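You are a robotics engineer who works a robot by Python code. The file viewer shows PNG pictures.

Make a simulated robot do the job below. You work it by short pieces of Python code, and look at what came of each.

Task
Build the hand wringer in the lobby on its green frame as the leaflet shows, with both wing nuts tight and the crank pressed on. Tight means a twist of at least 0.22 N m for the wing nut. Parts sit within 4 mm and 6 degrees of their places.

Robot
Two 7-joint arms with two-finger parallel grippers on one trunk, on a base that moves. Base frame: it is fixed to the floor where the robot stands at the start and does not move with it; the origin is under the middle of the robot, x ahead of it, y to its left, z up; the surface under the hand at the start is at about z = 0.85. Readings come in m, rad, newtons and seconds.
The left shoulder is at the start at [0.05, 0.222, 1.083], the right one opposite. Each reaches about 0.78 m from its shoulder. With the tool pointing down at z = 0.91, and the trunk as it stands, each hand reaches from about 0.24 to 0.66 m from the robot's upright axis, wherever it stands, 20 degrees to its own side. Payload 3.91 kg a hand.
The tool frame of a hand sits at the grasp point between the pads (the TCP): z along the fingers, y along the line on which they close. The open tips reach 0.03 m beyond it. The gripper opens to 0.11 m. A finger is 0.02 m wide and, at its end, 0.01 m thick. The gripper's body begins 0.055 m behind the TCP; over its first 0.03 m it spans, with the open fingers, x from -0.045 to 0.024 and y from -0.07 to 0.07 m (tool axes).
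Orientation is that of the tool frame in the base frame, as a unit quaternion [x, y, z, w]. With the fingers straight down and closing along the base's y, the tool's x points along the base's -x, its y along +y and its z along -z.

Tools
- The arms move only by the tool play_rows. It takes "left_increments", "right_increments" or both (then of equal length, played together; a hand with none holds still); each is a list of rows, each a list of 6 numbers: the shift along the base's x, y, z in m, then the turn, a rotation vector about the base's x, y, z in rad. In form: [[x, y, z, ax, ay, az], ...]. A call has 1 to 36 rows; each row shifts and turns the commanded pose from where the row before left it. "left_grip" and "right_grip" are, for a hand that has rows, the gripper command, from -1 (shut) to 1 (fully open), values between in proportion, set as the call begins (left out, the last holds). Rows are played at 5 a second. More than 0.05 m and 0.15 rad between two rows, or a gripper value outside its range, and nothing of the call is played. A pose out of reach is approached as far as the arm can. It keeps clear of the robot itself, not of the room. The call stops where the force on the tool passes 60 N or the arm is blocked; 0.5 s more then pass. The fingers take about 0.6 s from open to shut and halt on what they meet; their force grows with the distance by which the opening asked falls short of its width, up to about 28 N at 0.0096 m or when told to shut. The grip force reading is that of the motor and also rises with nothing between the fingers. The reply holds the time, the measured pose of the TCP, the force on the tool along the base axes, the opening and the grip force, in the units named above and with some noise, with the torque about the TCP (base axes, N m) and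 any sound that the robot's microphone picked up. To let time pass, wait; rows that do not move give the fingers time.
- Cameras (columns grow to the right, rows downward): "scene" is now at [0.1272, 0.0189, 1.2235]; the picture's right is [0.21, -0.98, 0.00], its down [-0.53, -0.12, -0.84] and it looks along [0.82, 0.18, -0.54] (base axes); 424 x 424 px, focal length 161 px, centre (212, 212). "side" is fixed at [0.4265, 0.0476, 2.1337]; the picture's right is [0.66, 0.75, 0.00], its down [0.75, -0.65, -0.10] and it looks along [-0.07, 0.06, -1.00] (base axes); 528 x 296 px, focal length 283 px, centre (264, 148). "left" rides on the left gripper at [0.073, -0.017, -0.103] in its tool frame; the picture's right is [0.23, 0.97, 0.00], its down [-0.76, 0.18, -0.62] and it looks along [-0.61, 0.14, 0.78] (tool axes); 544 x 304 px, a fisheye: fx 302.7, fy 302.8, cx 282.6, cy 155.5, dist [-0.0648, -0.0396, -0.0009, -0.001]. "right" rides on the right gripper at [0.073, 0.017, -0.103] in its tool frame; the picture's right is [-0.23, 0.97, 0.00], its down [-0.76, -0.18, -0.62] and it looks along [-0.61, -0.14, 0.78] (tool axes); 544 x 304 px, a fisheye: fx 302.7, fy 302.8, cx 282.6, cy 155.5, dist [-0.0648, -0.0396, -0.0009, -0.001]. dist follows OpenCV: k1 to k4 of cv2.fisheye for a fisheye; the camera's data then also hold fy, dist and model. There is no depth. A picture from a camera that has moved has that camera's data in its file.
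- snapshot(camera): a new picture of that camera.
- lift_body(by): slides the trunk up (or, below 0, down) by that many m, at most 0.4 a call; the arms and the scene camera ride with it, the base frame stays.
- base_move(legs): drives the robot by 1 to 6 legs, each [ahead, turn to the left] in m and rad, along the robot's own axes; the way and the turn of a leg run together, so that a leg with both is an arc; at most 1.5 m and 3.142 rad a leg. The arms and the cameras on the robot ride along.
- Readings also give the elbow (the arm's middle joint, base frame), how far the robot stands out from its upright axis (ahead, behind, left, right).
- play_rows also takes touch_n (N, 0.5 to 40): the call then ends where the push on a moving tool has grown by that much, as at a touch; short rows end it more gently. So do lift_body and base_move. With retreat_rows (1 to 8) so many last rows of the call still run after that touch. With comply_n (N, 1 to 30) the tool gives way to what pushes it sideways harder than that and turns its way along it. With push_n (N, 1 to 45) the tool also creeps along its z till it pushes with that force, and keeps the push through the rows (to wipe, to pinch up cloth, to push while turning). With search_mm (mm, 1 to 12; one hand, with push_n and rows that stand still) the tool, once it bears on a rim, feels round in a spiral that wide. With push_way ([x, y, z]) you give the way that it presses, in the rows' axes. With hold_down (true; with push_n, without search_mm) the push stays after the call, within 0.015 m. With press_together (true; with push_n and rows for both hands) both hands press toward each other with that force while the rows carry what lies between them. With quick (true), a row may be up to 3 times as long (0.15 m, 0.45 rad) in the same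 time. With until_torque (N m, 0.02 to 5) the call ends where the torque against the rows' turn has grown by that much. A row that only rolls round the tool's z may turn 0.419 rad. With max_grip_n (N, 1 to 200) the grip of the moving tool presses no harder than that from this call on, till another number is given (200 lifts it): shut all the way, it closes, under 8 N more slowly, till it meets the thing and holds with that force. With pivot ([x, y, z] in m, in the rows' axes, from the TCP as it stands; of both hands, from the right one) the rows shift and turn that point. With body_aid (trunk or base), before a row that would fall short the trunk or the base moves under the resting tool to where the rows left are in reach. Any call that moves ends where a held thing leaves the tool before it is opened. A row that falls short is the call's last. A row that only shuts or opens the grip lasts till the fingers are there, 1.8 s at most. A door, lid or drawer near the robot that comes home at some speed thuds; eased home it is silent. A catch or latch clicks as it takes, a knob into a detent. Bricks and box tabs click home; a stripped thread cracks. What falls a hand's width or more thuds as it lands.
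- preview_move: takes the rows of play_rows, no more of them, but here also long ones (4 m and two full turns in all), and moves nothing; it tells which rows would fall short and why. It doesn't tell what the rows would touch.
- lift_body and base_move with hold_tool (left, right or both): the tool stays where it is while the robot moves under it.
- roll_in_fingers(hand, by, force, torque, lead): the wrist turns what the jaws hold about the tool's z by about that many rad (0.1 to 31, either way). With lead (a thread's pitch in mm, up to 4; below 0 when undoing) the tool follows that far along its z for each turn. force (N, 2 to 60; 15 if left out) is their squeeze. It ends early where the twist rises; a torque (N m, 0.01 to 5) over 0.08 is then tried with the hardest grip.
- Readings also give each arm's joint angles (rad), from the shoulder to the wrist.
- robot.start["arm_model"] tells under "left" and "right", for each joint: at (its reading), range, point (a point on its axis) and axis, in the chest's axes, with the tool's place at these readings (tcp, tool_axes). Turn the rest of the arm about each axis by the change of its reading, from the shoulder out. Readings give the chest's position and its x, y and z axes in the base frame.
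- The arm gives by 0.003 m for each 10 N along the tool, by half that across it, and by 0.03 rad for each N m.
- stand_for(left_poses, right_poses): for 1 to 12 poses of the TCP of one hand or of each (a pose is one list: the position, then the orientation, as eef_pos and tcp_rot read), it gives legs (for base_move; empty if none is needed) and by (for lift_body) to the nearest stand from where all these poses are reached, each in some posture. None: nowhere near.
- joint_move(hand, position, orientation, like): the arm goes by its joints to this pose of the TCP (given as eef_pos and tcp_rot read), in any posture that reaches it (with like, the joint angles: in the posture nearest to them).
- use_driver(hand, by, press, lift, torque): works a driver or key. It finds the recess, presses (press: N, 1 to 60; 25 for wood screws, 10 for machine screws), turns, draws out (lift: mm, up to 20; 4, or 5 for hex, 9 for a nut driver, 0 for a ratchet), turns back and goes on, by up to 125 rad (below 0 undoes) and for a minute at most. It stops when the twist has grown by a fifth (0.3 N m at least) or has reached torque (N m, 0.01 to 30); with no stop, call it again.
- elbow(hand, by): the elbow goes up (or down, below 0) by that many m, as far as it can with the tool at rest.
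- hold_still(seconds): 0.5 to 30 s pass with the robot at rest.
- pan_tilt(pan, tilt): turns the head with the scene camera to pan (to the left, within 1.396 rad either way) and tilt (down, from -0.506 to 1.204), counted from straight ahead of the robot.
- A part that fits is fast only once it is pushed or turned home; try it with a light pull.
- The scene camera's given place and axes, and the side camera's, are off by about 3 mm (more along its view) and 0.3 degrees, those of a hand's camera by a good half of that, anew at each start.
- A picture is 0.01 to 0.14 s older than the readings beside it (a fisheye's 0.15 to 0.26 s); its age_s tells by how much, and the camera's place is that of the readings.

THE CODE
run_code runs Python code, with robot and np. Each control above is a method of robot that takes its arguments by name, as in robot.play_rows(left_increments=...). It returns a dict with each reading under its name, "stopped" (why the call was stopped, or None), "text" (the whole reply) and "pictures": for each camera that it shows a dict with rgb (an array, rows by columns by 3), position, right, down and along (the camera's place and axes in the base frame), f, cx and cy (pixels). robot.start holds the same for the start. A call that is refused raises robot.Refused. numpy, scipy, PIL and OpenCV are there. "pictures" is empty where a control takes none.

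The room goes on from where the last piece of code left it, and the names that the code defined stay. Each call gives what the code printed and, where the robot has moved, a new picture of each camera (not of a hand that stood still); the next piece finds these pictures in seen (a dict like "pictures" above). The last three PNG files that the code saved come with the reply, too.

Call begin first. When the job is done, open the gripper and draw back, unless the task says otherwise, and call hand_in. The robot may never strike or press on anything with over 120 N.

Request:
begin()

```text
The code runs in /workdir/runs/start0.
t: 0.0
left_eef_pos: [0.3287, 0.0927, 1.1576]
left_tcp_rot: [-0.001, 1.0, -0.001, 0.0]
left_wrist_force: [0.1, 0.0, -0.6]
left_wrist_torque: [0.03, -0.03, 0.0]
left_gripper_width: 0.1097
left_gripper_force: 0.0
left_joint angles: [2.051, 0.492, -1.22, 1.756, 2.149, -2.011, 1.477]
left_elbow: [0.2845, 0.3495, 1.2121]
right_eef_pos: [0.3154, -0.127, 1.1585]
right_tcp_rot: [0.0, 1.0, 0.0, 0.001]
right_wrist_force: [0.7, -0.8, -0.1]
right_wrist_torque: [0.0, 0.02, -0.03]
right_gripper_width: 0.1101
right_gripper_force: 0.0
right_joint angles: [2.086, 0.616, -1.241, 1.838, -0.941, 2.011, -1.7]
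right_elbow: [0.2665, -0.378, 1.21]
trunk travel left (down, up): [-0.325, 0.157]
robot x, y, heading: [0.0022, -0.0028, 0.002]
stands out: [0.374, 0.293, 0.412, 0.445]
chest position: [0.0007, 0.0, 1.0831]
chest axes: [[1.0, 0.0, 0.0], [0.0, 1.0, 0.0], [0.0, 0.0, 1.0]]
head pan, tilt: [0.215, 0.574]
at 0 s; pictures: scene, right, left, side
```

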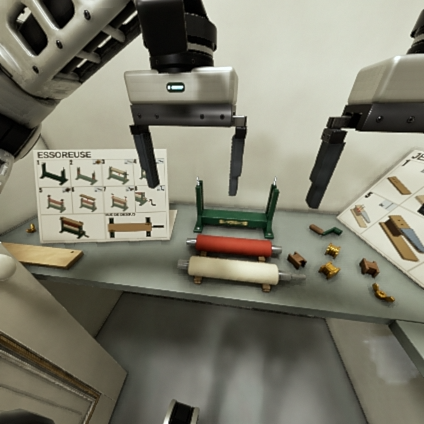

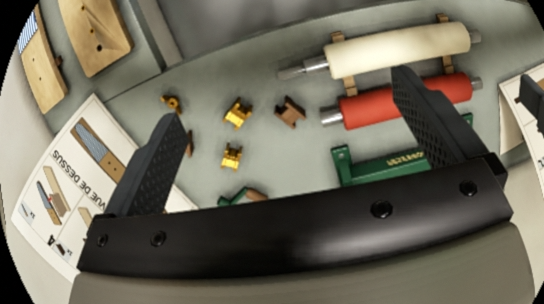

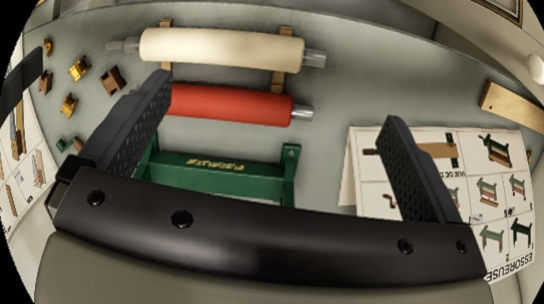

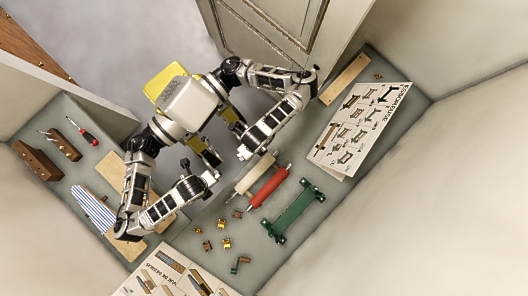

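```python
from PIL import Image
import cv2, os
print(robot.start.keys())
P=robot.start['pictures']
for k,v in P.items():
    print(k,{a:(b if a!='rgb' else b.shape) for a,b in v.items()})
def save(img,name,box=None,s=3):
    if isinstance(img,dict): img=img['rgb']
    if box is not None: img=img[box[1]:box[3],box[0]:box[2]]
    Image.fromarray(cv2.resize(img,None,fx=s,fy=s,interpolation=cv2.INTER_CUBIC)).save(name)
save(P['scene'],'a.png',(20,135,200,260),6)
save(P['scene'],'b.png',(170,160,424,320),5)
save(P['side'],'c.png',(150,40,450,296),4)
print(robot.start['arm_model'])
```

```text
dict_keys(['stopped', 'text', 't', 'left_eef_pos', 'left_tcp_rot', 'left_wrist_force', 'left_wrist_torque', 'left_gripper_width', 'left_gripper_force', 'left_joint angles', 'left_elbow', 'right_eef_pos', 'right_tcp_rot', 'right_wrist_force', 'right_wrist_torque', 'right_gripper_width', 'right_gripper_force', 'right_joint angles', 'right_elbow', 'trunk travel left (down, up)', 'robot x, y, heading', 'stands out', 'chest position', 'chest axes', 'head pan, tilt', 'pictures', 'arm_model'])
scene {'position': array([0.1272, 0.0189, 1.2235]), 'right': array([ 0.2124, -0.9772,  0.    ]), 'down': array([-0.5315, -0.1155, -0.8392]), 'along': array([ 0.82  ,  0.1782, -0.5439]), 'f': 161.0, 'cx': 212.0, 'cy': 212.0, 'age_s': 0.023, 'rgb': (424, 424, 3)}
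right {'position': array([ 0.2444, -0.1102,  1.2604]), 'right': array([2.303e-01, 9.732e-01, 6.000e-04]), 'down': array([ 0.7602, -0.1802,  0.6242]), 'along': array([ 0.6075, -0.1433, -0.7813]), 'f': 302.7, 'cx': 282.6, 'cy': 155.5, 'fy': 302.8, 'dist': array([-0.0648, -0.0396, -0.0009, -0.001 ]), 'model': 'fisheye', 'age_s': 0.184, 'rgb': (304, 544, 3)}
left {'position': array([0.2567, 0.0778, 1.2607]), 'right': array([-2.294e-01,  9.734e-01, -8.000e-04]), 'down': array([0.7613, 0.1799, 0.6229]), 'along': array([ 0.6064,  0.1422, -0.7823]), 'f': 302.7, 'cx': 282.6, 'cy': 155.5, 'fy': 302.8, 'dist': array([-0.0648, -0.0396, -0.0009, -0.001 ]), 'model': 'fisheye', 'age_s': 0.191, 'rgb': (304, 544, 3)}
side {'position': array([0.4265, 0.0476, 2.1337]), 'right': array([0.6568, 0.7541, 0.    ]), 'down': array([ 0.7505, -0.6537, -0.0974]), 'along': array([-0.0735,  0.064 , -0.9952]), 'f': 282.9, 'cx': 264.0, 'cy': 148.0, 'age_s': 0.019, 'rgb': (296, 528, 3)}
{'left': {'at': [2.05059, 0.49183, -1.21999, 1.75528, 2.1478, -2.0101, 1.47568], 'range': [[-1.15192, 2.96706], [-0.40143, 2.56563], [-2.56563, 2.56563], [0.03491, 2.51327], [-2.86234, 2.86234], [-2.00713, 2.00713], [-3.00197, 3.00197]], 'point': [[0.05, 0.1578, 0.0], [0.05, 0.2222, 0.0], [0.1198, 0.2644, 0.0363], [0.2874, 0.3462, 0.1313], [0.3117, 0.2695, 0.1805], [0.3288, 0.0932, 0.2639], [0.3288, 0.0931, 0.2089]], 'axis': [[0.0, -1.0, 0.0], [-0.4617, 0.0, 0.8871], [-0.7819, -0.4722, -0.407], [0.5775, -0.3029, -0.7581], [-0.0873, 0.9004, -0.4263], [-0.9953, -0.0965, 0.0], [-0.0001, 0.0011, 1.0]], 'slides': [False, False, False, False, False, False, False], 'tcp': [0.3288, 0.0929, 0.0739], 'tool_axes': [[-1.0, -0.0016, -0.0001], [-0.0016, 1.0, -0.0011], [0.0001, -0.0011, -1.0]]}, 'right': {'at': [2.08584, 0.61645, -1.24075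, 1.83748, -0.94143, 2.00992, -1.70013], 'range': [[-1.15192, 2.96706], [-0.40143, 2.56563], [-2.56563, 2.56563], [0.03491, 2.51327], [-2.86234, 2.86234], [-2.00713, 2.00713], [-3.00197, 3.00197]], 'point': [[0.05, -0.1578, 0.0], [0.05, -0.2222, 0.0], [0.1134, -0.2739, 0.0359], [0.2677, -0.3788, 0.1306], [0.2939, -0.3033, 0.1806], [0.317, -0.1276, 0.264], [0.317, -0.1275, 0.209]], 'axis': [[0.0, -1.0, 0.0], [0.4925, 0.0, -0.8703], [0.7101, -0.5781, 0.4019], [-0.629, -0.2644, 0.731], [0.118, 0.897, 0.426], [-0.9914, 0.1307, -0.0006], [0.0007, 0.0008, -1.0]], 'slides': [False, False, False, False, False, False, False], 'tcp': [0.3171, -0.1274, 0.074], 'tool_axes': [[-1.0, 0.0017, -0.0007], [0.0017, 1.0, 0.0008], [0.0007, 0.0008, -1.0]]}}
at 0 s; pictures: a.png, b.png, c.png
```

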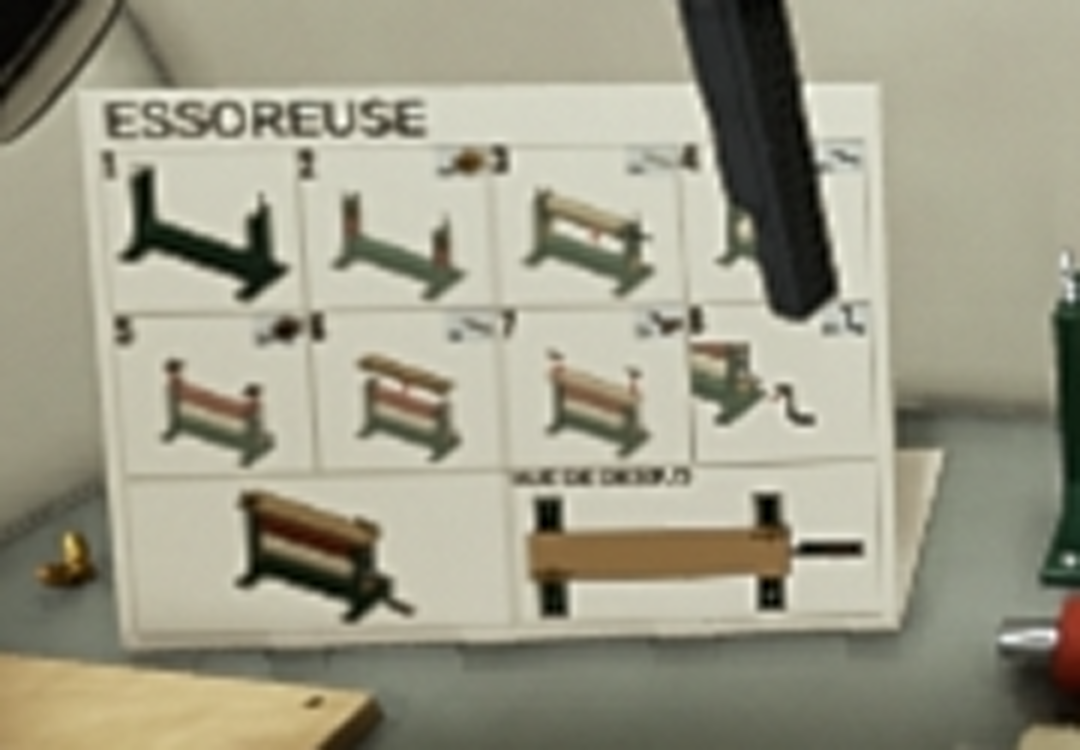

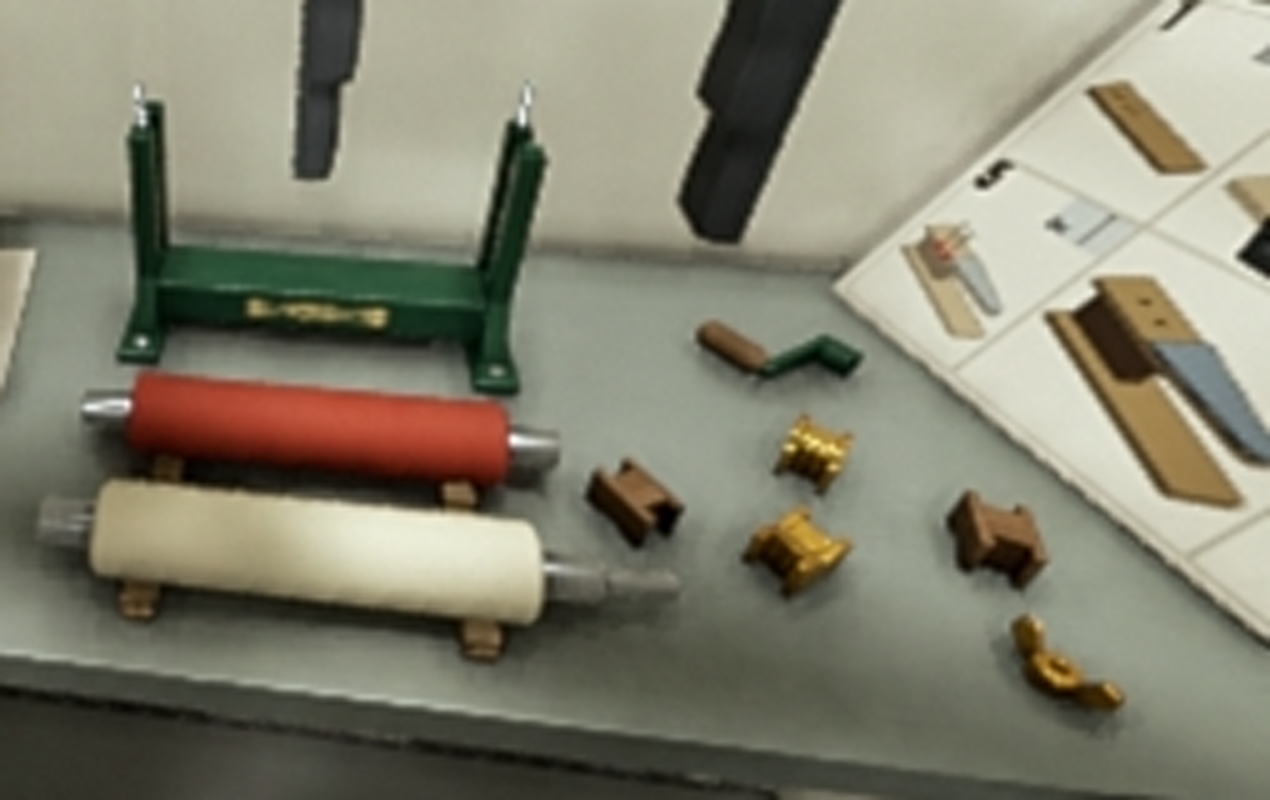

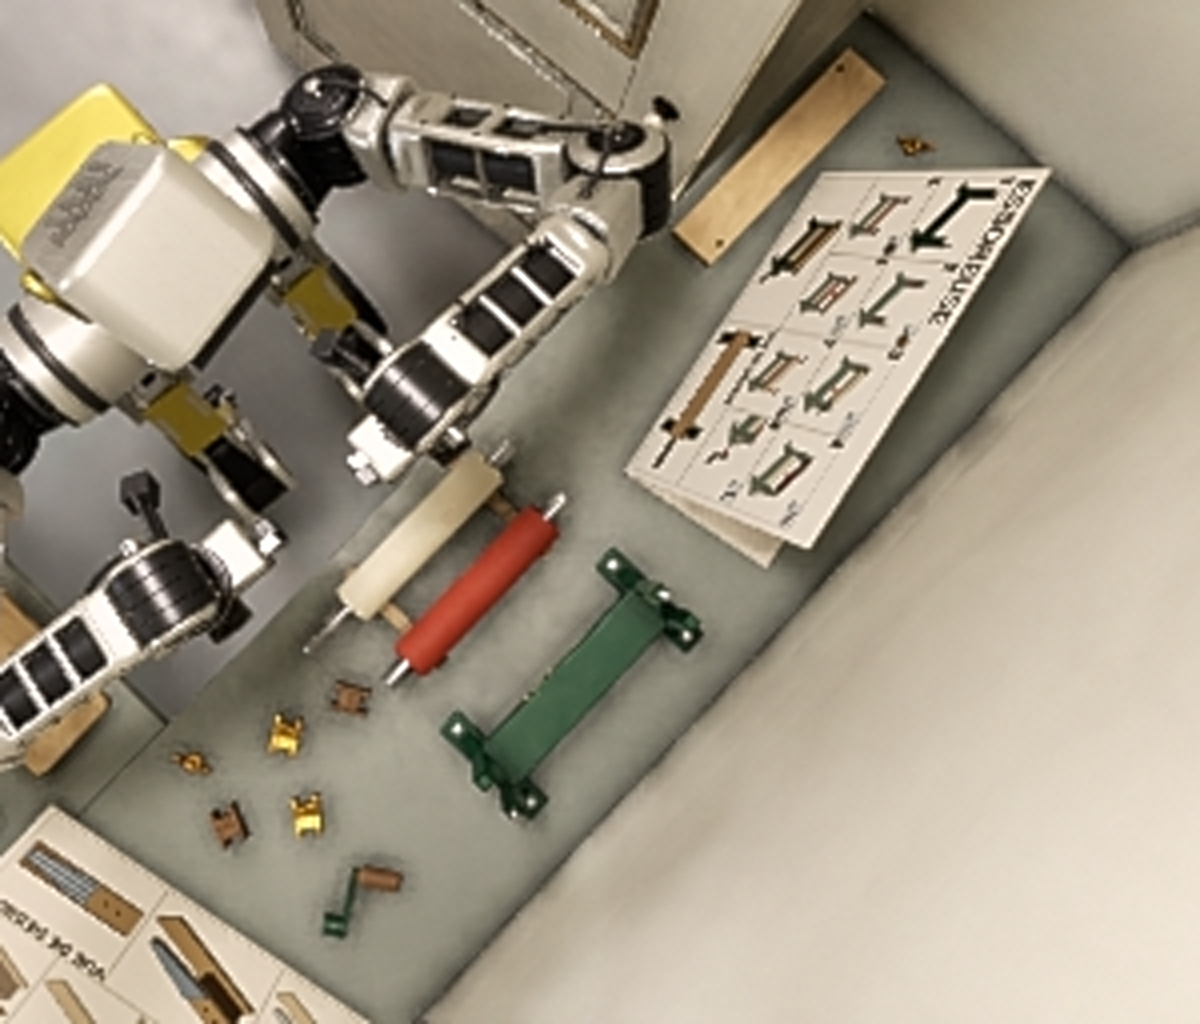

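```python
from scipy.spatial.transform import Rotation as Rot
np.set_printoptions(precision=4,suppress=True,linewidth=160)
def camR(c): return np.array([c['right'],c['down'],c['along']]).T
def ray(c,u,v):
    x=(u-c['cx'])/c['f']; y=(v-c['cy'])/c.get('fy',c['f'])
    if c.get('model')=='fisheye':
        td=np.hypot(x,y); k=c['dist']; th=td
        for i in range(30):
            f=th*(1+k[0]*th**2+k[1]*th**4+k[2]*th**6+k[3]*th**8)-td
            df=1+3*k[0]*th**2+5*k[1]*th**4+7*k[2]*th**6+9*k[3]*th**8
            th-=f/df
        d=np.array([np.sin(th)*x/max(td,1e-9),np.sin(th)*y/max(td,1e-9),np.cos(th)])
    else:
        d=np.array([x,y,1.]); d/=np.linalg.norm(d)
    d=camR(c)@d
    return d/np.linalg.norm(d)
def proj(c,p):
    p=np.asarray(p,float); one=p.ndim==1; p=np.atleast_2d(p)
    q=(p-c['position'])@camR(c)
    if c.get('model')=='fisheye':
        r=np.hypot(q[:,0],q[:,1]); th=np.arctan2(r,q[:,2]); k=c['dist']
        td=th*(1+k[0]*th**2+k[1]*th**4+k[2]*th**6+k[3]*th**8)
        td=np.where(th>1.25,10,td)
        s=td/np.maximum(r,1e-9)
        o=np.c_[c['cx']+c['f']*q[:,0]*s,c['cy']+c['fy']*q[:,1]*s]
    else:
        o=np.c_[c['cx']+c['f']*q[:,0]/q[:,2],c['cy']+c['f']*q[:,1]/q[:,2]]
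    return o[0] if one else o
def onz(c,u,v,z):
    d=ray(c,u,v); t=(z-c['position'][2])/d[2]; return c['position']+t*d
def onplane(c,u,v,p0,n):
    d=ray(c,u,v); t=np.dot(np.array(p0)-c['position'],n)/np.dot(d,n); return c['position']+t*d
def tri(obs):
    A=np.zeros((3,3));b=np.zeros(3)
    for c,u,v in obs:
        d=ray(c,u,v); M=np.eye(3)-np.outer(d,d); A+=M; b+=M@c['position']
    p=np.linalg.solve(A,b)
    return p,[np.round(proj(c,p)-[u,v],1).tolist() for c,u,v in obs]
def sc(x,y,box,s): return (box[0]+(x+.5)/s-.5, box[1]+(y+.5)/s-.5)
S0=P['scene'];D0=P['side']
a=lambda x,y:(S0,)+sc(x,y,(20,135),6)
b=lambda x,y:(S0,)+sc(x,y,(170,160),5)
c=lambda x,y:(D0,)+sc(x,y,(150,40),4)
for n,o in dict(lfTL=[a(80,90),c(1052,168)],lfTR=[a(880,84),c(812,548)],lfBL=[a(125,648),c(822,172)],lfBR=[a(895,628),c(626,470)],
  nutL=[a(68,568),c(912,147)],nutR=[b(1057,670),c(192,762)],footL=[b(142,342),c(612,567)],footR=[b(497,372),c(458,729)],
  studL=[b(138,88),c(664,596)],wood1=[b(635,500),c(350,697)],br1=[b(800,550),c(286,735)],br2=[b(815,452),c(307,814)],wood2=[b(997,537),c(228,825)],
  barhole=[a(313,702),c(719,244)],shaft=[b(678,582),c(307,650)],shaftL=[b(40,518),c(508,446)],redL=[b(82,406),c(561,497)],redR=[b(558,448),c(389,683)],crk=[b(700,332),c(402,882)],hub=[b(845,355),c(336,925)]).items():
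    print(n,*tri(o))
```

```text
lfTL [0.5289 0.6902 1.1124] [[-1.3, -0.1], [0.1, 0.7]]
lfTR [0.6388 0.2848 1.1109] [[-0.3, -0.0], [-0.1, 0.3]]
lfBL [0.3826 0.6472 0.8562] [[-1.3, 0.3], [0.1, 0.6]]
lfBR [0.4889 0.2459 0.8547] [[-0.2, 0.0], [-0.0, 0.1]]
nutL [0.4276 0.746  0.8596] [[-0.4, 0.1], [0.0, 0.2]]
nutR [ 0.4168 -0.3262  0.8585] [[2.4, 1.0], [0.9, -0.1]]
footL [0.5584 0.1624 0.8625] [[0.4, 0.0], [0.2, -0.3]]
footR [ 0.5798 -0.0836  0.8611] [[0.5, 0.1], [0.3, -0.2]]
studL [0.5932 0.1662 1.039 ] [[0.6, 0.0], [0.3, -0.4]]
wood1 [ 0.4755 -0.1494  0.867 ] [[0.8, 0.2], [0.4, -0.2]]
br1 [ 0.461  -0.2293  0.8638] [[1.1, 0.4], [0.5, -0.2]]
br2 [ 0.5408 -0.2661  0.8634] [[1.2, 0.3], [0.7, -0.2]]
wood2 [ 0.4938 -0.3388  0.8622] [[1.8, 0.6], [0.8, -0.1]]
barhole [0.3663 0.4968 0.8664] [[-0.7, 0.2], [0.0, 0.3]]
shaft [ 0.4061 -0.1486  0.8885] [[1.0, 0.3], [0.4, -0.2]]
shaftL [0.3806 0.163  0.8852] [[0.9, -0.1], [0.2, -0.5]]
redL [0.4615 0.1694 0.8881] [[0.7, -0.0], [0.2, -0.4]]
redR [ 0.491  -0.1061  0.883 ] [[0.4, 0.1], [0.2, -0.1]]
crk [ 0.6643 -0.2365  0.8562] [[0.9, 0.2], [0.6, -0.3]]
hub [ 0.6495 -0.3214  0.8619] [[-0.1, -0.0], [-0.1, 0.0]]
at 0 s; pictures: none, as the robot has not moved
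```

```python
ims=[];HV=[]
for pan,tilt in [(1.1,0.3),(0.75,0.45),(-0.9,0.55)]:
    r=robot.pan_tilt(pan=pan,tilt=tilt)
    s=robot.snapshot(camera='scene'); HV.append(s['pictures']['scene']); ims.append(HV[-1]['rgb'])
print(s['text'])
for i in range(3): save(ims[i],'abc'[i]+'.png',None,2.5)
```

```text
taken
at 5 s; pictures: scene, side, a.png, b.png, c.png
```

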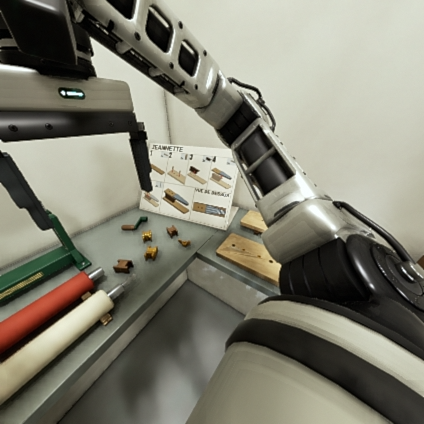

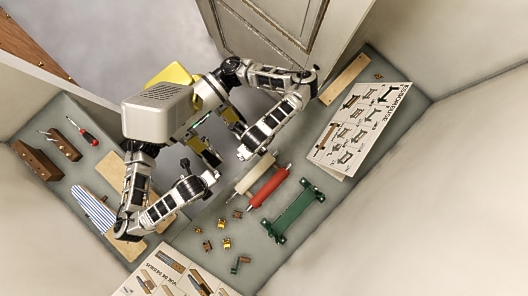

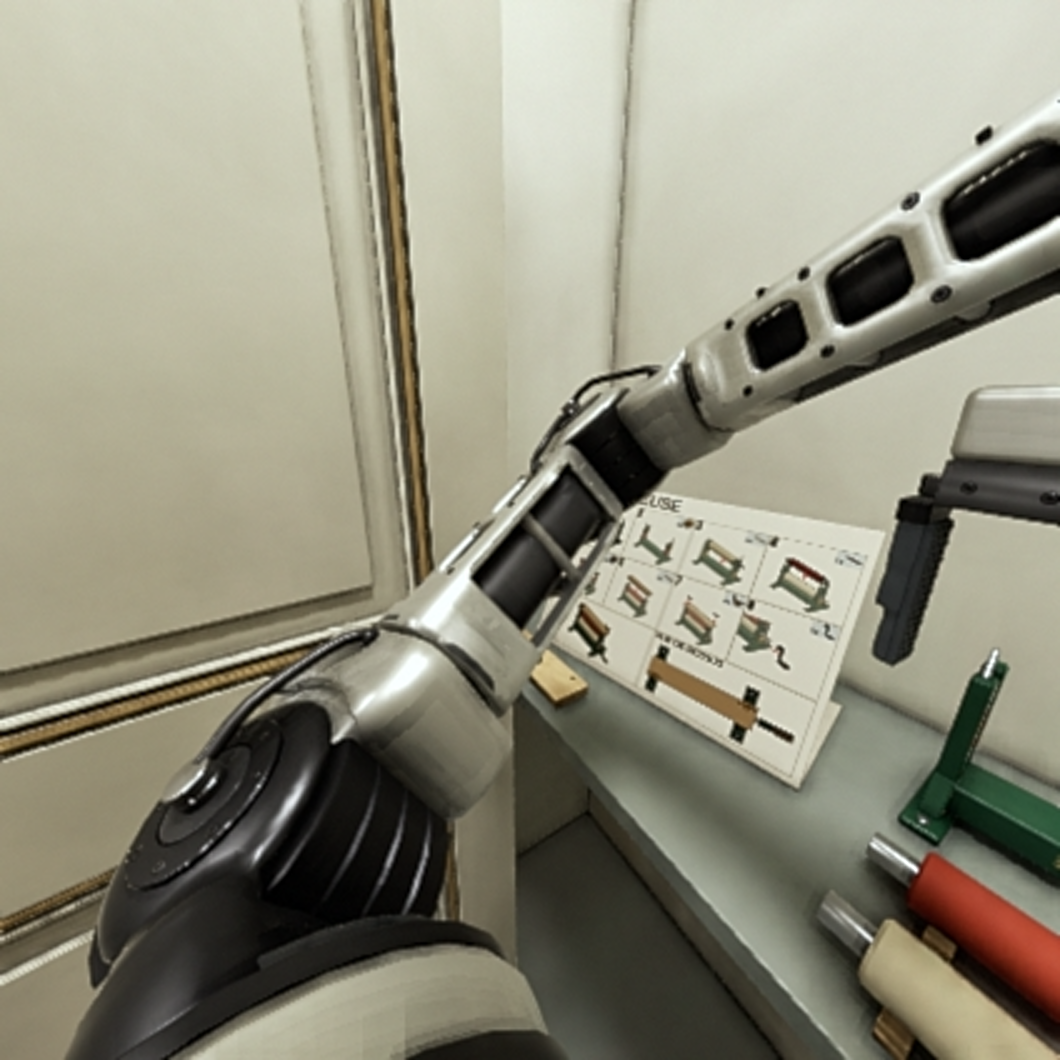

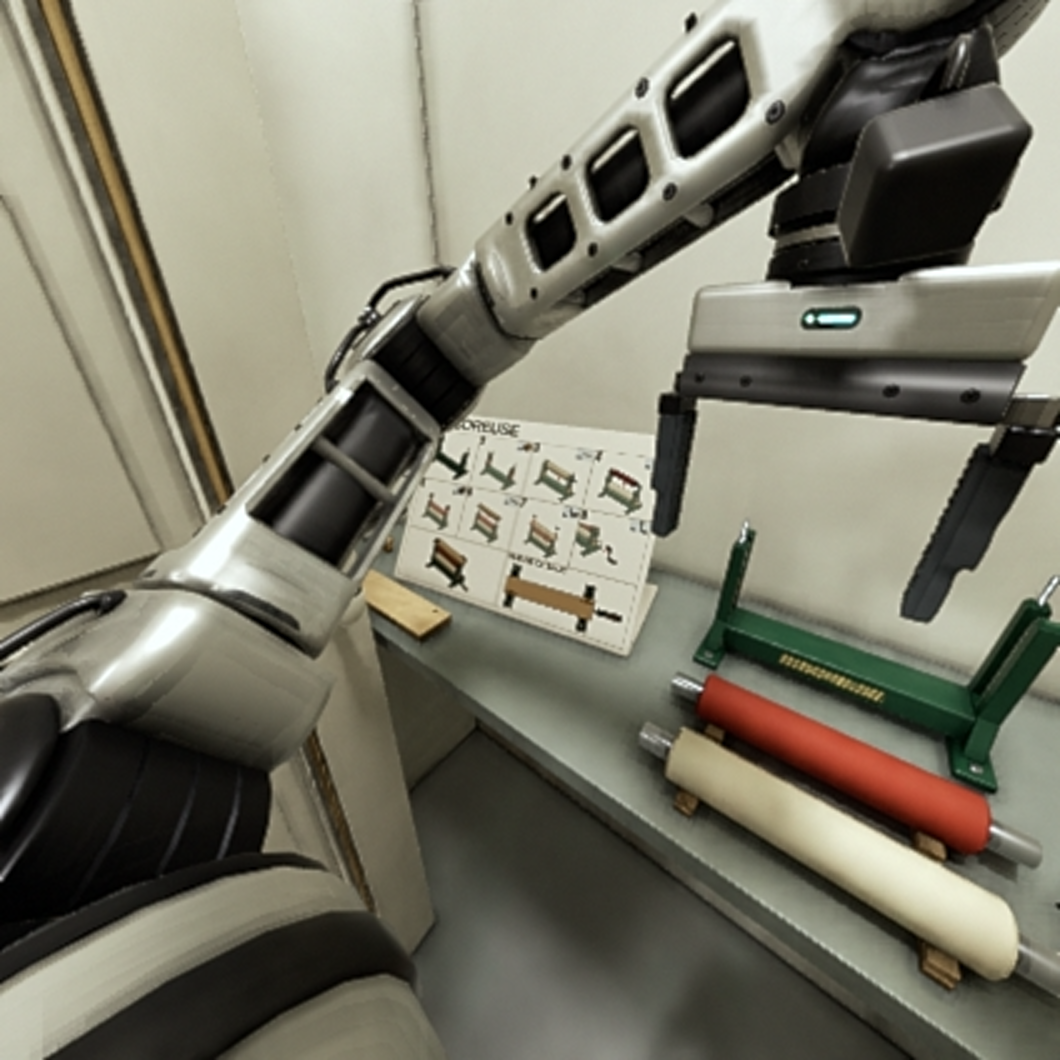

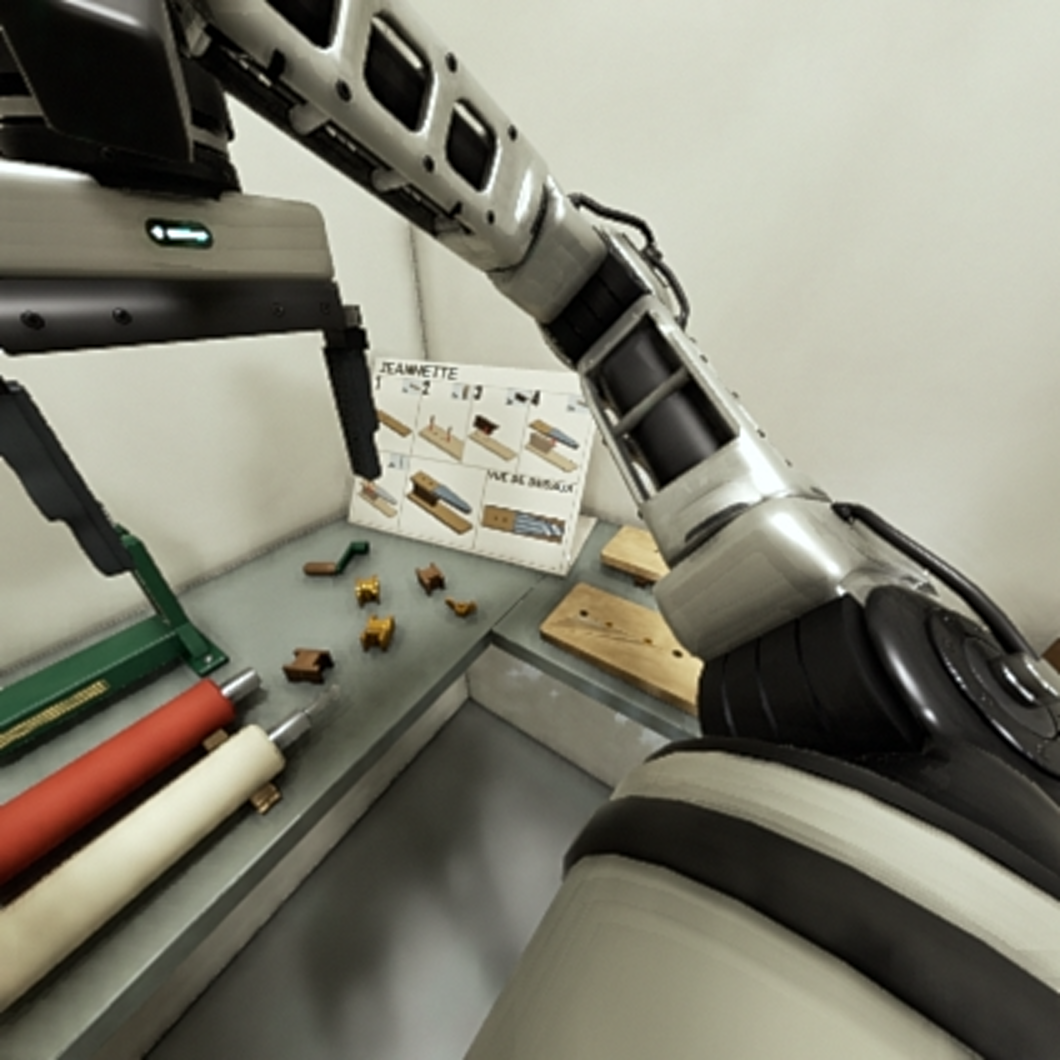

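```python
print('door corner floor',onz(S0,127,373,0.01),onz(S0,108,422,0.01),onz(HV[1],435/2.5,920/2.5,0.01))
def az(c,u,v):
    d=ray(c,u,v); return c['position'][:2], d[:2]/np.linalg.norm(d[:2])
def inter(l1,l2):
    t=np.linalg.solve(np.c_[l1[1],-l2[1]],l2[0]-l1[0]); return l1[0]+t[0]*l1[1]
print(inter(az(HV[0],503/2.5,100/2.5),az(*c(790,50))), inter(az(HV[0],503/2.5,100/2.5),az(*c(700,180))))
print('door bottom side',onz(D0,222,55,0.01),onz(D0,207,30,0.01),onz(D0,196,3,0.01))
print('knob',tri([(S0,4,266),c(665,107)]))
print('table back',onz(*c(1130,245),.85),onz(*c(420,1015),.85),'table left',onz(*c(865,12),.85),'front',onz(*c(330,560),.85),onz(*c(165,722),.85),onz(*c(672,215),.85))
print('front',onz(S0,100,284,.85),onz(S0,390,320,.85))
print('bar',onz(*c(850,48),.865),onz(*c(886,80),.865),onz(*c(708,266),.865),onz(*c(672,235),.865))
print('leaflet2',tri([b(833,290),c(420,1070)]), onz(*c(55,808),.85), onz(*b(833,290),.85))
save(seen['side'],'a.png',(180,0,460,200),5)
```

```text
door corner floor [0.2819 0.5266 0.01  ] [0.1195 0.5068 0.01  ] [0.2826 0.5293 0.01  ]
[0.2916 0.5548] [0.29   0.5511]
door bottom side [-0.4945  0.4157  0.01  ] [-0.7279  0.4586  0.01  ] [-0.9575  0.5369  0.01  ]
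knob (array([0.2371, 0.5177, 0.9418]), [[-16.9, 4.3], [1.1, 5.0]])
table back [0.678 0.862 0.85 ] [ 0.7831 -0.317   0.85  ] table left [0.2705 0.8228 0.85  ] front [ 0.3453 -0.0724  0.85  ] [ 0.3611 -0.3269  0.85  ] [0.303  0.4856 0.85  ]
front [0.3038 0.3465 0.85  ] [ 0.3628 -0.3117  0.85  ]
bar [0.2928 0.7706 0.865 ] [0.3486 0.7758 0.865 ] [0.3758 0.4715 0.865 ] [0.3219 0.4648 0.865 ]
leaflet2 (array([ 0.8322, -0.384 ,  0.8073]), [[-4.8, -1.0], [-3.8, 1.3]]) [ 0.3531 -0.4779  0.85  ] [ 0.7564 -0.3589  0.85  ]
at 5 s; pictures: a.png
```

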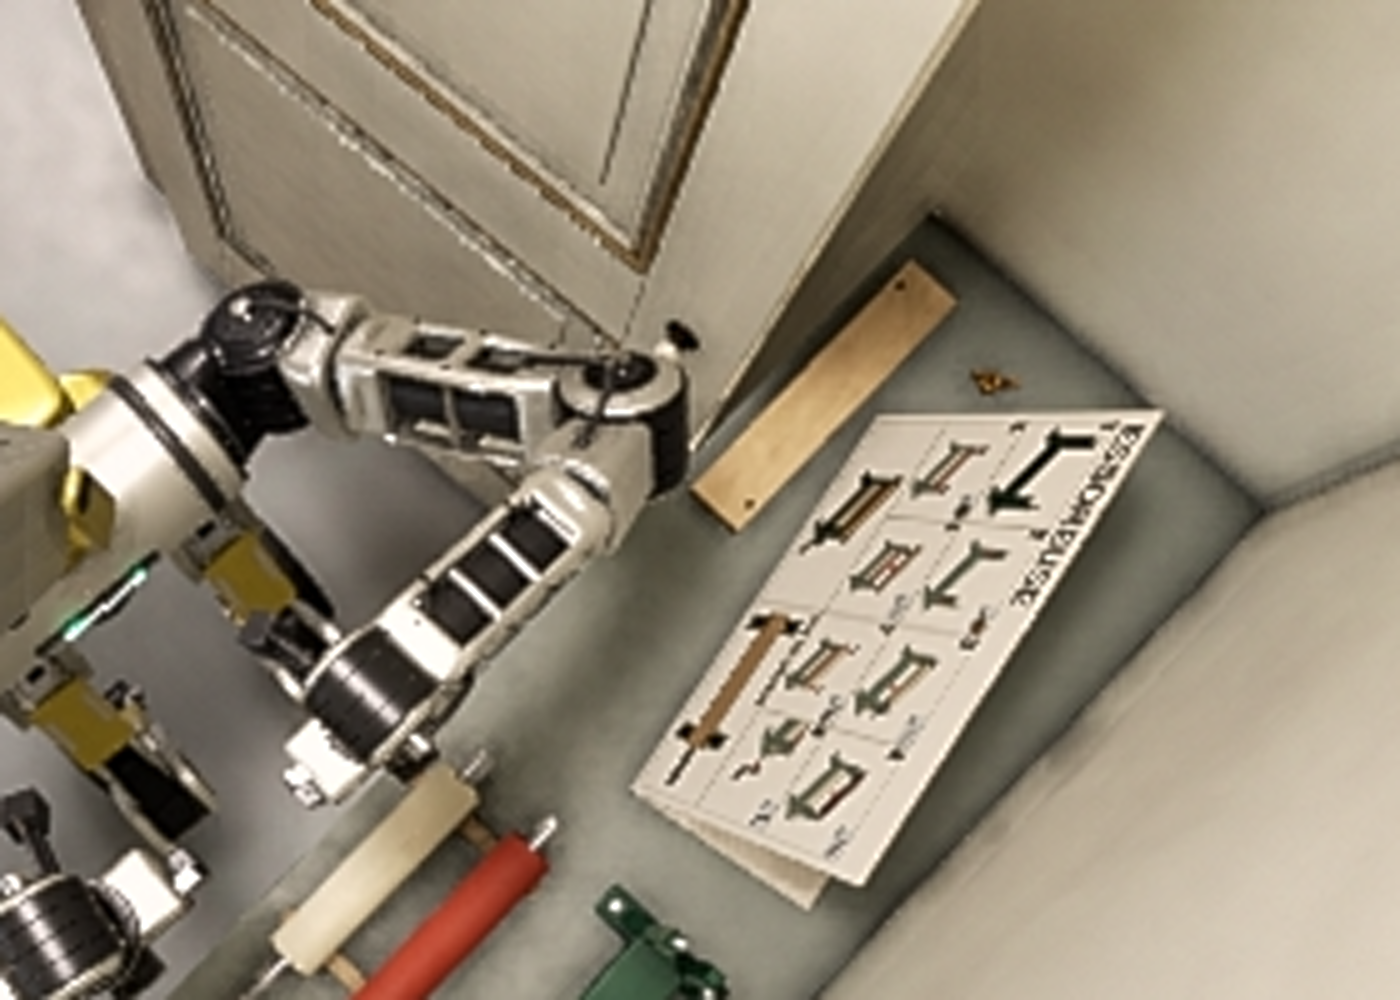

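```python
RD=np.diag([-1.,1,-1])
rad=np.radians
def Rx(d): return Rot.from_euler('x',d,degrees=True).as_matrix()
def Ry(d): return Rot.from_euler('y',d,degrees=True).as_matrix()
def Rz(d): return Rot.from_euler('z',d,degrees=True).as_matrix()
def ori(yaw=0,pitch=0,spin=0): return Rz(yaw)@Ry(-pitch)@Rz(spin)@RD
ST={}
def upd(r):
    for k,v in r.items():
        if k not in('pictures',): ST[k]=v
    return r
upd(r)
def pos(h): return np.array(ST[h+'_eef_pos'],float)
def rot(h): return Rot.from_quat(ST[h+'_tcp_rot']).as_matrix()
def quat(R): return Rot.from_matrix(R).as_quat().tolist()
def mkrows(p0,R0,p1,R1,step=0.03,astep=0.1,n=None):
    dp=np.array(p1)-p0; rv=Rot.from_matrix(R1@R0.T).as_rotvec()
    if n is None: n=int(max(1,np.ceil(np.linalg.norm(dp)/step),np.ceil(np.linalg.norm(rv)/astep)))
    return [np.r_[dp/n,rv/n].tolist() for i in range(n)]
def brief(h,r=None):
    r=r or ST
    R=rot(h)
    print(h,'t',ST['t'],'p',pos(h),'z',R[:,2].round(3),'y',R[:,1].round(3),'F',ST[h+'_wrist_force'],'T',ST[h+'_wrist_torque'],'w',ST[h+'_gripper_width'],ST[h+'_gripper_force'],'elb',ST[h+'_elbow'],'stop',ST['stopped'])
def extra(r):
    ks=[k for k in r.keys()]
    out=[l for l in r['text'].split('\n') if not any(l.startswith(k+':') for k in ['t','left_eef_pos','left_tcp_rot','left_wrist_force','left_wrist_torque','left_gripper_width','left_gripper_force','left_joint angles','left_elbow','right_eef_pos','right_tcp_rot','right_wrist_force','right_wrist_torque','right_gripper_width','right_gripper_force','right_joint angles','right_elbow','trunk travel left (down, up)','robot x, y, heading','stands out','chest position','chest axes','head pan, tilt'])]
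    out=[l for l in out if l.strip()]
    if out: print('  >>',' | '.join(out))
def play(h,rows,grip=None,quiet=False,**kw):
    r=None
    for i in range(0,len(rows),36):
        a={h+'_increments':[list(map(float,x)) for x in rows[i:i+36]]}
        if grip is not None: a[h+'_grip']=float(grip)
        r=upd(robot.play_rows(**a,**kw)); extra(r)
        if r['stopped']: break
    if not quiet: brief(h)
    return r
def go(h,p,R=None,step=0.03,astep=0.1,grip=None,**kw):
    R=rot(h) if R is None else R
    return play(h,mkrows(pos(h),rot(h),p,R,step,astep),grip,**kw)
def prev(h,way):
    p0,R0=pos(h),rot(h); rows=[]
    for p,R in way:
        rows+=mkrows(p0,R0,p,R,0.1,0.3); p0,R0=np.array(p),R
    r=robot.preview_move(**{h+'_increments':rows}); print(len(rows),'rows:',r['text']); return r
CAM={}
for h in('left','right'):
    R=Rot.from_quat(robot.start[h+'_tcp_rot']).as_matrix(); p=np.array(robot.start[h+'_eef_pos'])
    CAM[h]=(R.T@(P[h]['position']-p),R.T@camR(P[h])); print(CAM[h])
def camat(h,p,R):
    c=dict(P[h]); c['position']=p+R@CAM[h][0]; M=R@CAM[h][1]; c['right'],c['down'],c['along']=M.T; return c
def lookpos(h,target,dist,R,px=(282,105)):
    c=camat(h,np.zeros(3),R); d=ray(c,*px)
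    return np.array(target)-dist*d-c['position']
def snap(cam): return robot.snapshot(camera=cam)['pictures'][cam]
LF0=np.array([0.3826,0.6472,0.8562]); LFu=np.array([0.1080,-0.4033,0]); LFv=np.array([0.148,0.041,0.256]); LFn=np.cross(LFu,LFv); LFn/=np.linalg.norm(LFn)
R=ori(20,28); p=lookpos('left',LF0+0.75*LFu+0.6*LFv,0.26,R); print(p,(p-LF0)@LFn)
rr=prev('left',[(p,R)]); print(rr.keys())
```

```text
(array([ 0.072 , -0.015 , -0.1031]), array([[ 0.2275, -0.7617, -0.6067],
       [ 0.9739,  0.1771,  0.1426],
       [-0.0011, -0.6233,  0.782 ]]))
(array([ 0.0708,  0.0168, -0.102 ]), array([[-0.2303, -0.7614, -0.6059],
       [ 0.9732, -0.1802, -0.1433],
       [-0.0001, -0.6227,  0.7825]]))
[0.4601 0.3214 1.0958] 0.13136499265734722
3 rows: every row is in reach
dict_keys(['stopped', 'text', 'every row is in reach', 'pictures'])
at 5 s; pictures: scene, side
```

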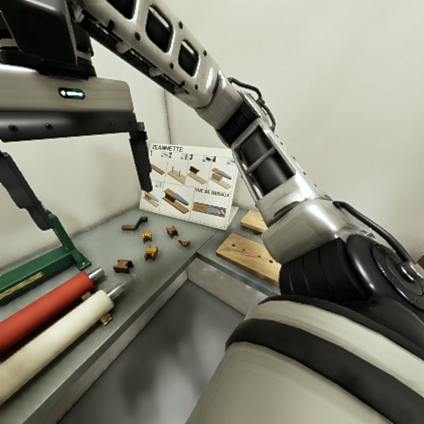

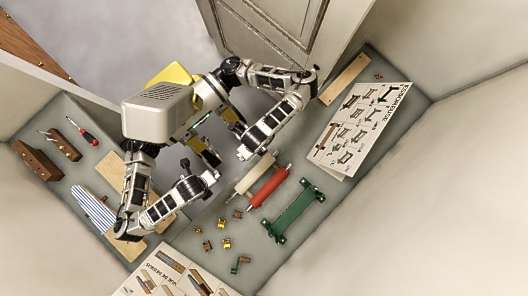

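```python
upd(robot.pan_tilt(pan=0.4,tilt=0.5))
def gosafe(h,p,R,chunk=3,ymax=0.44,step=0.03,astep=0.1,**kw):
    rows=mkrows(pos(h),rot(h),p,R,step,astep)
    for i in range(0,len(rows),chunk):
        r=play(h,rows[i:i+chunk],quiet=True,**kw); print('  elb',ST[h+'_elbow'],pos(h))
        if r['stopped'] or (h=='left' and ST['left_elbow'][1]>ymax): print('HALT',r['stopped']); break
    brief(h); return r
gosafe('left',p,R)
c1=snap('left'); save(c1['rgb'][::-1,::-1].copy(),'a.png',None,2.5)
```

```text
>> left joints allow a turn about the tool's z of: [4.363, -2.094]
  elb [0.2295, 0.4092, 1.2339] [0.3674 0.1633 1.1399]
  >> left joints allow a turn about the tool's z of: [4.189, -1.745]
  elb [0.2099, 0.4432, 1.2035] [0.4087 0.2302 1.1214]
HALT None
left t 8.8 p [0.4087 0.2302 1.1214] z [ 0.276  0.08  -0.958] y [-0.204  0.979  0.023] F [-0.3, -0.4, -0.5] T [-0.02, 0.02, 0.02] w 0.1097 0.1 elb [0.2099, 0.4432, 1.2035] stop None
at 9 s; pictures: scene, left, side, a.png
```

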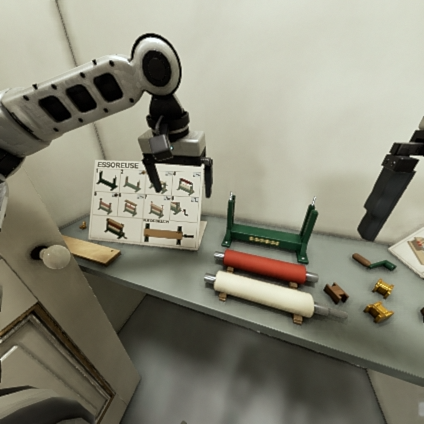

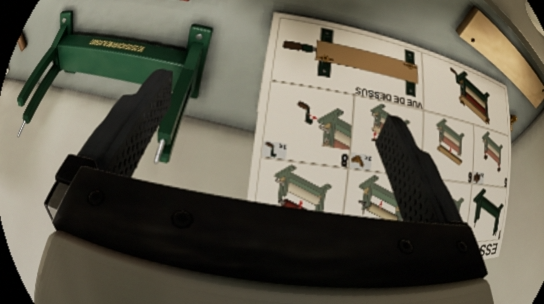

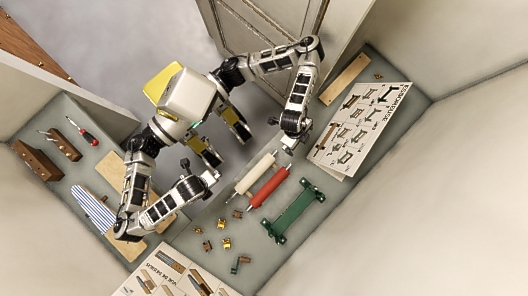

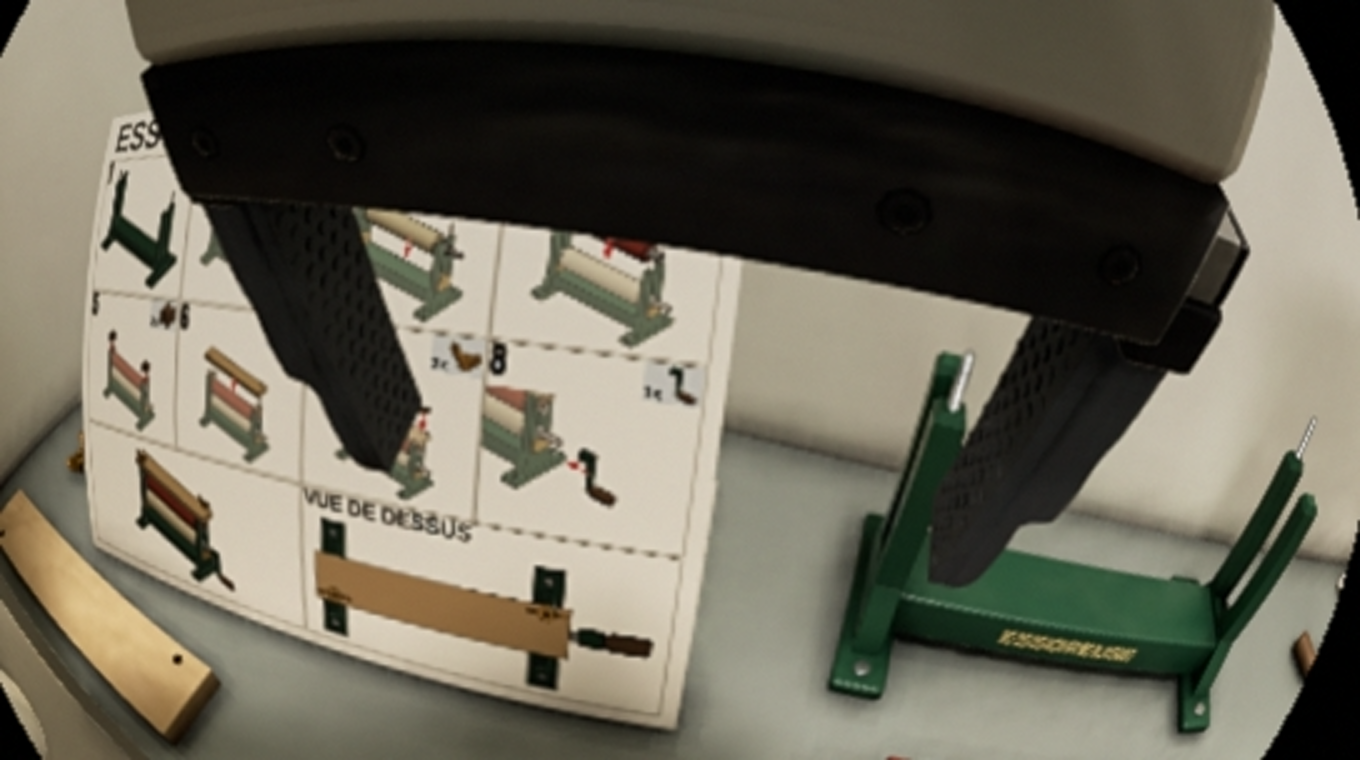

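```python
AM=robot.start['arm_model']
from scipy.optimize import least_squares
def chest():
    return np.array(ST['chest position'],float), np.array(ST['chest axes'],float).T
def fk(h,q,ch=None):
    m=AM[h]; cp,cR=ch if ch is not None else chest()
    Rr=np.eye(3); t=np.zeros(3); pts=[];axs=[]
    for i in range(7):
        a=np.array(m['axis'][i]); a=a/np.linalg.norm(a); pt=np.array(m['point'][i])
        pts.append(Rr@pt+t); axs.append(Rr@a)
        Ri=cv2.Rodrigues(a*(q[i]-m['at'][i]))[0]
        t=t+Rr@(pt-Ri@pt); Rr=Rr@Ri
    p=Rr@np.array(m['tcp'])+t; R=Rr@np.array(m['tool_axes']).T
    return cp+cR@p, cR@R, np.array(pts)@cR.T+cp, np.array(axs)@cR.T
def Q(h): return np.array(ST[h+'_joint angles'],float)
def ik(h,p,R,q0,ch=None,elb=None,we=0.02,wq=0.003,margin=0.03):
    rg=np.array(AM[h]['range']); q0=np.clip(q0,rg[:,0]+margin+1e-3,rg[:,1]-margin-1e-3)
    def f(q):
        pp,RR,pts,_=fk(h,q,ch)
        e=[pp-p,0.3*cv2.Rodrigues(RR@R.T)[0].ravel(),wq*(q-q0)]
        if elb is not None: e.append(we*(pts[3]-elb))
        return np.concatenate(e)
    s=least_squares(f,q0,bounds=(rg[:,0]+margin,rg[:,1]-margin),max_nfev=60)
    e=f(s.x); return s.x,np.linalg.norm(e[:3]),np.linalg.norm(e[3:6])/0.3
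pp,RR,pts,_=fk('left',Q('left')); print(pp,pos('left'),pts,ST['left_elbow'],Q('left'),ST['chest position'])
for tgt,Rt in [(pos('left'),rot('left')),(p,R)]:
  for e in [(0.2,0.2,1.4),(0.2,0.35,1.3),(0.2,0.45,1.1),(0.25,0.3,0.9),(0.25,0.2,0.9)]:
    q,e1,e2=ik('left',tgt,Rt,Q('left'),elb=np.array(e)); print(e,q.round(2),round(e1,4),round(e2,3),fk('left',q)[2][3])
```

```text
[0.4077 0.2307 1.1216] [0.4087 0.2302 1.1214] [[0.0492 0.159  1.083 ]
 [0.0492 0.2234 1.083 ]
 [0.0931 0.2933 1.117 ]
 [0.2086 0.4439 1.2053]
 [0.2645 0.3783 1.2436]
 [0.355  0.2154 1.3035]
 [0.3703 0.2198 1.2508]] [0.2099, 0.4432, 1.2035] [ 2.229  0.899 -1.613  1.883  1.829 -1.806  1.187] [-0.0008, 0.0012, 1.083]
(0.2, 0.2, 1.4) [ 2.68  0.79 -2.2   1.88  2.05 -1.5   1.07] 0.0001 0.0 [0.158  0.423  1.2762]
(0.2, 0.35, 1.3) [ 2.39  0.88 -1.82  1.88  1.9  -1.7   1.15] 0.0 0.0 [0.1918 0.4406 1.2296]
(0.2, 0.45, 1.1) [ 2.09  0.89 -1.44  1.88  1.77 -1.89  1.21] 0.0 0.0 [0.2234 0.4428 1.1856]
(0.25, 0.3, 0.9) [ 1.96  0.87 -1.27  1.88  1.72 -1.98  1.22] 0.0001 0.0 [0.2373 0.4395 1.1661]
(0.25, 0.2, 0.9) [ 1.96  0.87 -1.27  1.88  1.72 -1.98  1.22] 0.0001 0.0 [0.2373 0.4395 1.1661]
(0.2, 0.2, 1.4) [ 2.8   0.87 -2.54  1.87  1.82 -1.25  1.04] 0.0001 0.0 [0.1319 0.4443 1.2657]
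(0.2, 0.35, 1.3) [ 2.4   1.06 -1.98  1.87  1.6  -1.55  1.08] 0.0001 0.0 [0.1638 0.4744 1.1965]
(0.2, 0.45, 1.1) [ 2.06  1.09 -1.55  1.87  1.48 -1.72  1.08] 0.0 0.0 [0.1852 0.4787 1.156 ]
(0.25, 0.3, 0.9) [ 1.62  1.03 -0.99  1.87  1.3  -1.95  1.04] 0.0 0.0 [0.2168 0.4694 1.1022]
(0.25, 0.2, 0.9) [ 1.57  1.01 -0.93  1.87  1.28 -1.98  1.03] 0.0001 0.0 [0.2212 0.4668 1.0953]
at 9 s; pictures: none, as the robot has not moved
```

```python
for yaw,pit in [(25,45),(25,55),(35,55),(45,55),(45,45),(35,65)]:
  for fu,fv in [(0.75,0.6),(0.35,0.6)]:
    Rt=ori(yaw,pit); tgt=lookpos('left',LF0+fu*LFu+fv*LFv,0.23,Rt,(282,90))
    q,e1,e2=ik('left',tgt,Rt,Q('left'),elb=np.array((0.2,0.2,0.85)),we=0.05); pts=fk('left',q)[2]
    print(yaw,pit,fu,tgt,round((tgt-LF0)@LFn,3),q.round(2),round(e1,4),round(e2,3),pts[3],pts[5])
```

```text
25 45 0.75 [0.4724 0.3233 1.0641] 0.104 [ 1.14  0.94 -0.59  2.1   0.78 -1.98  1.04] 0.0007 0.002 [0.2246 0.4563 1.0202] [0.3508 0.267  1.1978]
25 45 0.35 [0.4292 0.4847 1.0641] 0.104 [ 2.94  1.63 -2.48  2.01  1.13 -1.46  0.78] 0.0008 0.002 [0.0633 0.5212 1.0732] [0.3065 0.4283 1.198 ]
25 55 0.75 [0.4651 0.32   1.0473] 0.103 [ 0.83  0.8  -0.36  2.26  0.43 -1.98  0.89] 0.0012 0.004 [0.2181 0.4328 0.9542] [0.3243 0.2551 1.1552]
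25 55 0.35 [0.4219 0.4813 1.0473] 0.103 [ 2.94  1.85 -2.47  2.17  0.87 -1.43  0.76] 0.0008 0.002 [0.0502 0.5127 1.0103] [0.2799 0.416  1.1557]
35 55 0.75 [0.475  0.3055 1.0473] 0.098 [ 1.29  0.95 -0.97  2.18  0.6  -1.98  1.36] 0.0009 0.003 [0.2317 0.4558 1.0424] [0.3478 0.2171 1.1557]
35 55 0.35 [0.4318 0.4669 1.0473] 0.098 [ 2.28  1.59 -2.    2.18  0.84 -1.43  1.17] 0.0001 0.0 [0.0641 0.5213 1.085 ] [0.3042 0.3777 1.1563]
45 55 0.75 [0.4872 0.2931 1.0473] 0.09 [ 1.7   0.88 -1.47  2.05  0.78 -1.98  1.69] 0.0008 0.002 [0.2523 0.4399 1.112 ] [0.3775 0.1836 1.1559]
45 55 0.35 [0.444  0.4544 1.0473] 0.09 [ 0.61  0.79  0.04  2.13  0.19 -1.98  0.68] 0.0025 0.008 [0.1851 0.4357 0.9236] [0.3342 0.346  1.1539]
45 45 0.75 [0.4929 0.2987 1.0641] 0.093 [ 1.7   0.87 -1.34  1.92  0.95 -1.98  1.58] 0.0007 0.002 [0.2526 0.4392 1.115 ] [0.3982 0.2042 1.198 ]
45 45 0.35 [0.4497 0.4601 1.0641] 0.093 [ 0.9   1.1  -0.3   1.97  0.66 -1.98  0.97] 0.0008 0.002 [0.1704 0.4864 1.0116] [0.3549 0.3656 1.1978]
35 65 0.75 [0.4709 0.3027 1.0294] 0.092 [ 0.95  0.86 -0.76  2.27  0.18 -1.98  1.21] 0.0026 0.008 [0.2239 0.4407 0.977 ] [0.3305 0.2066 1.108 ]
35 65 0.35 [0.4277 0.464  1.0294] 0.092 [ 2.72  1.73 -2.54  2.29  0.51 -1.39  1.23] 0.0009 0.002 [0.0499 0.5192 1.0444] [0.2857 0.366  1.1097]
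at 9 s; pictures: none, as the robot has not moved
```

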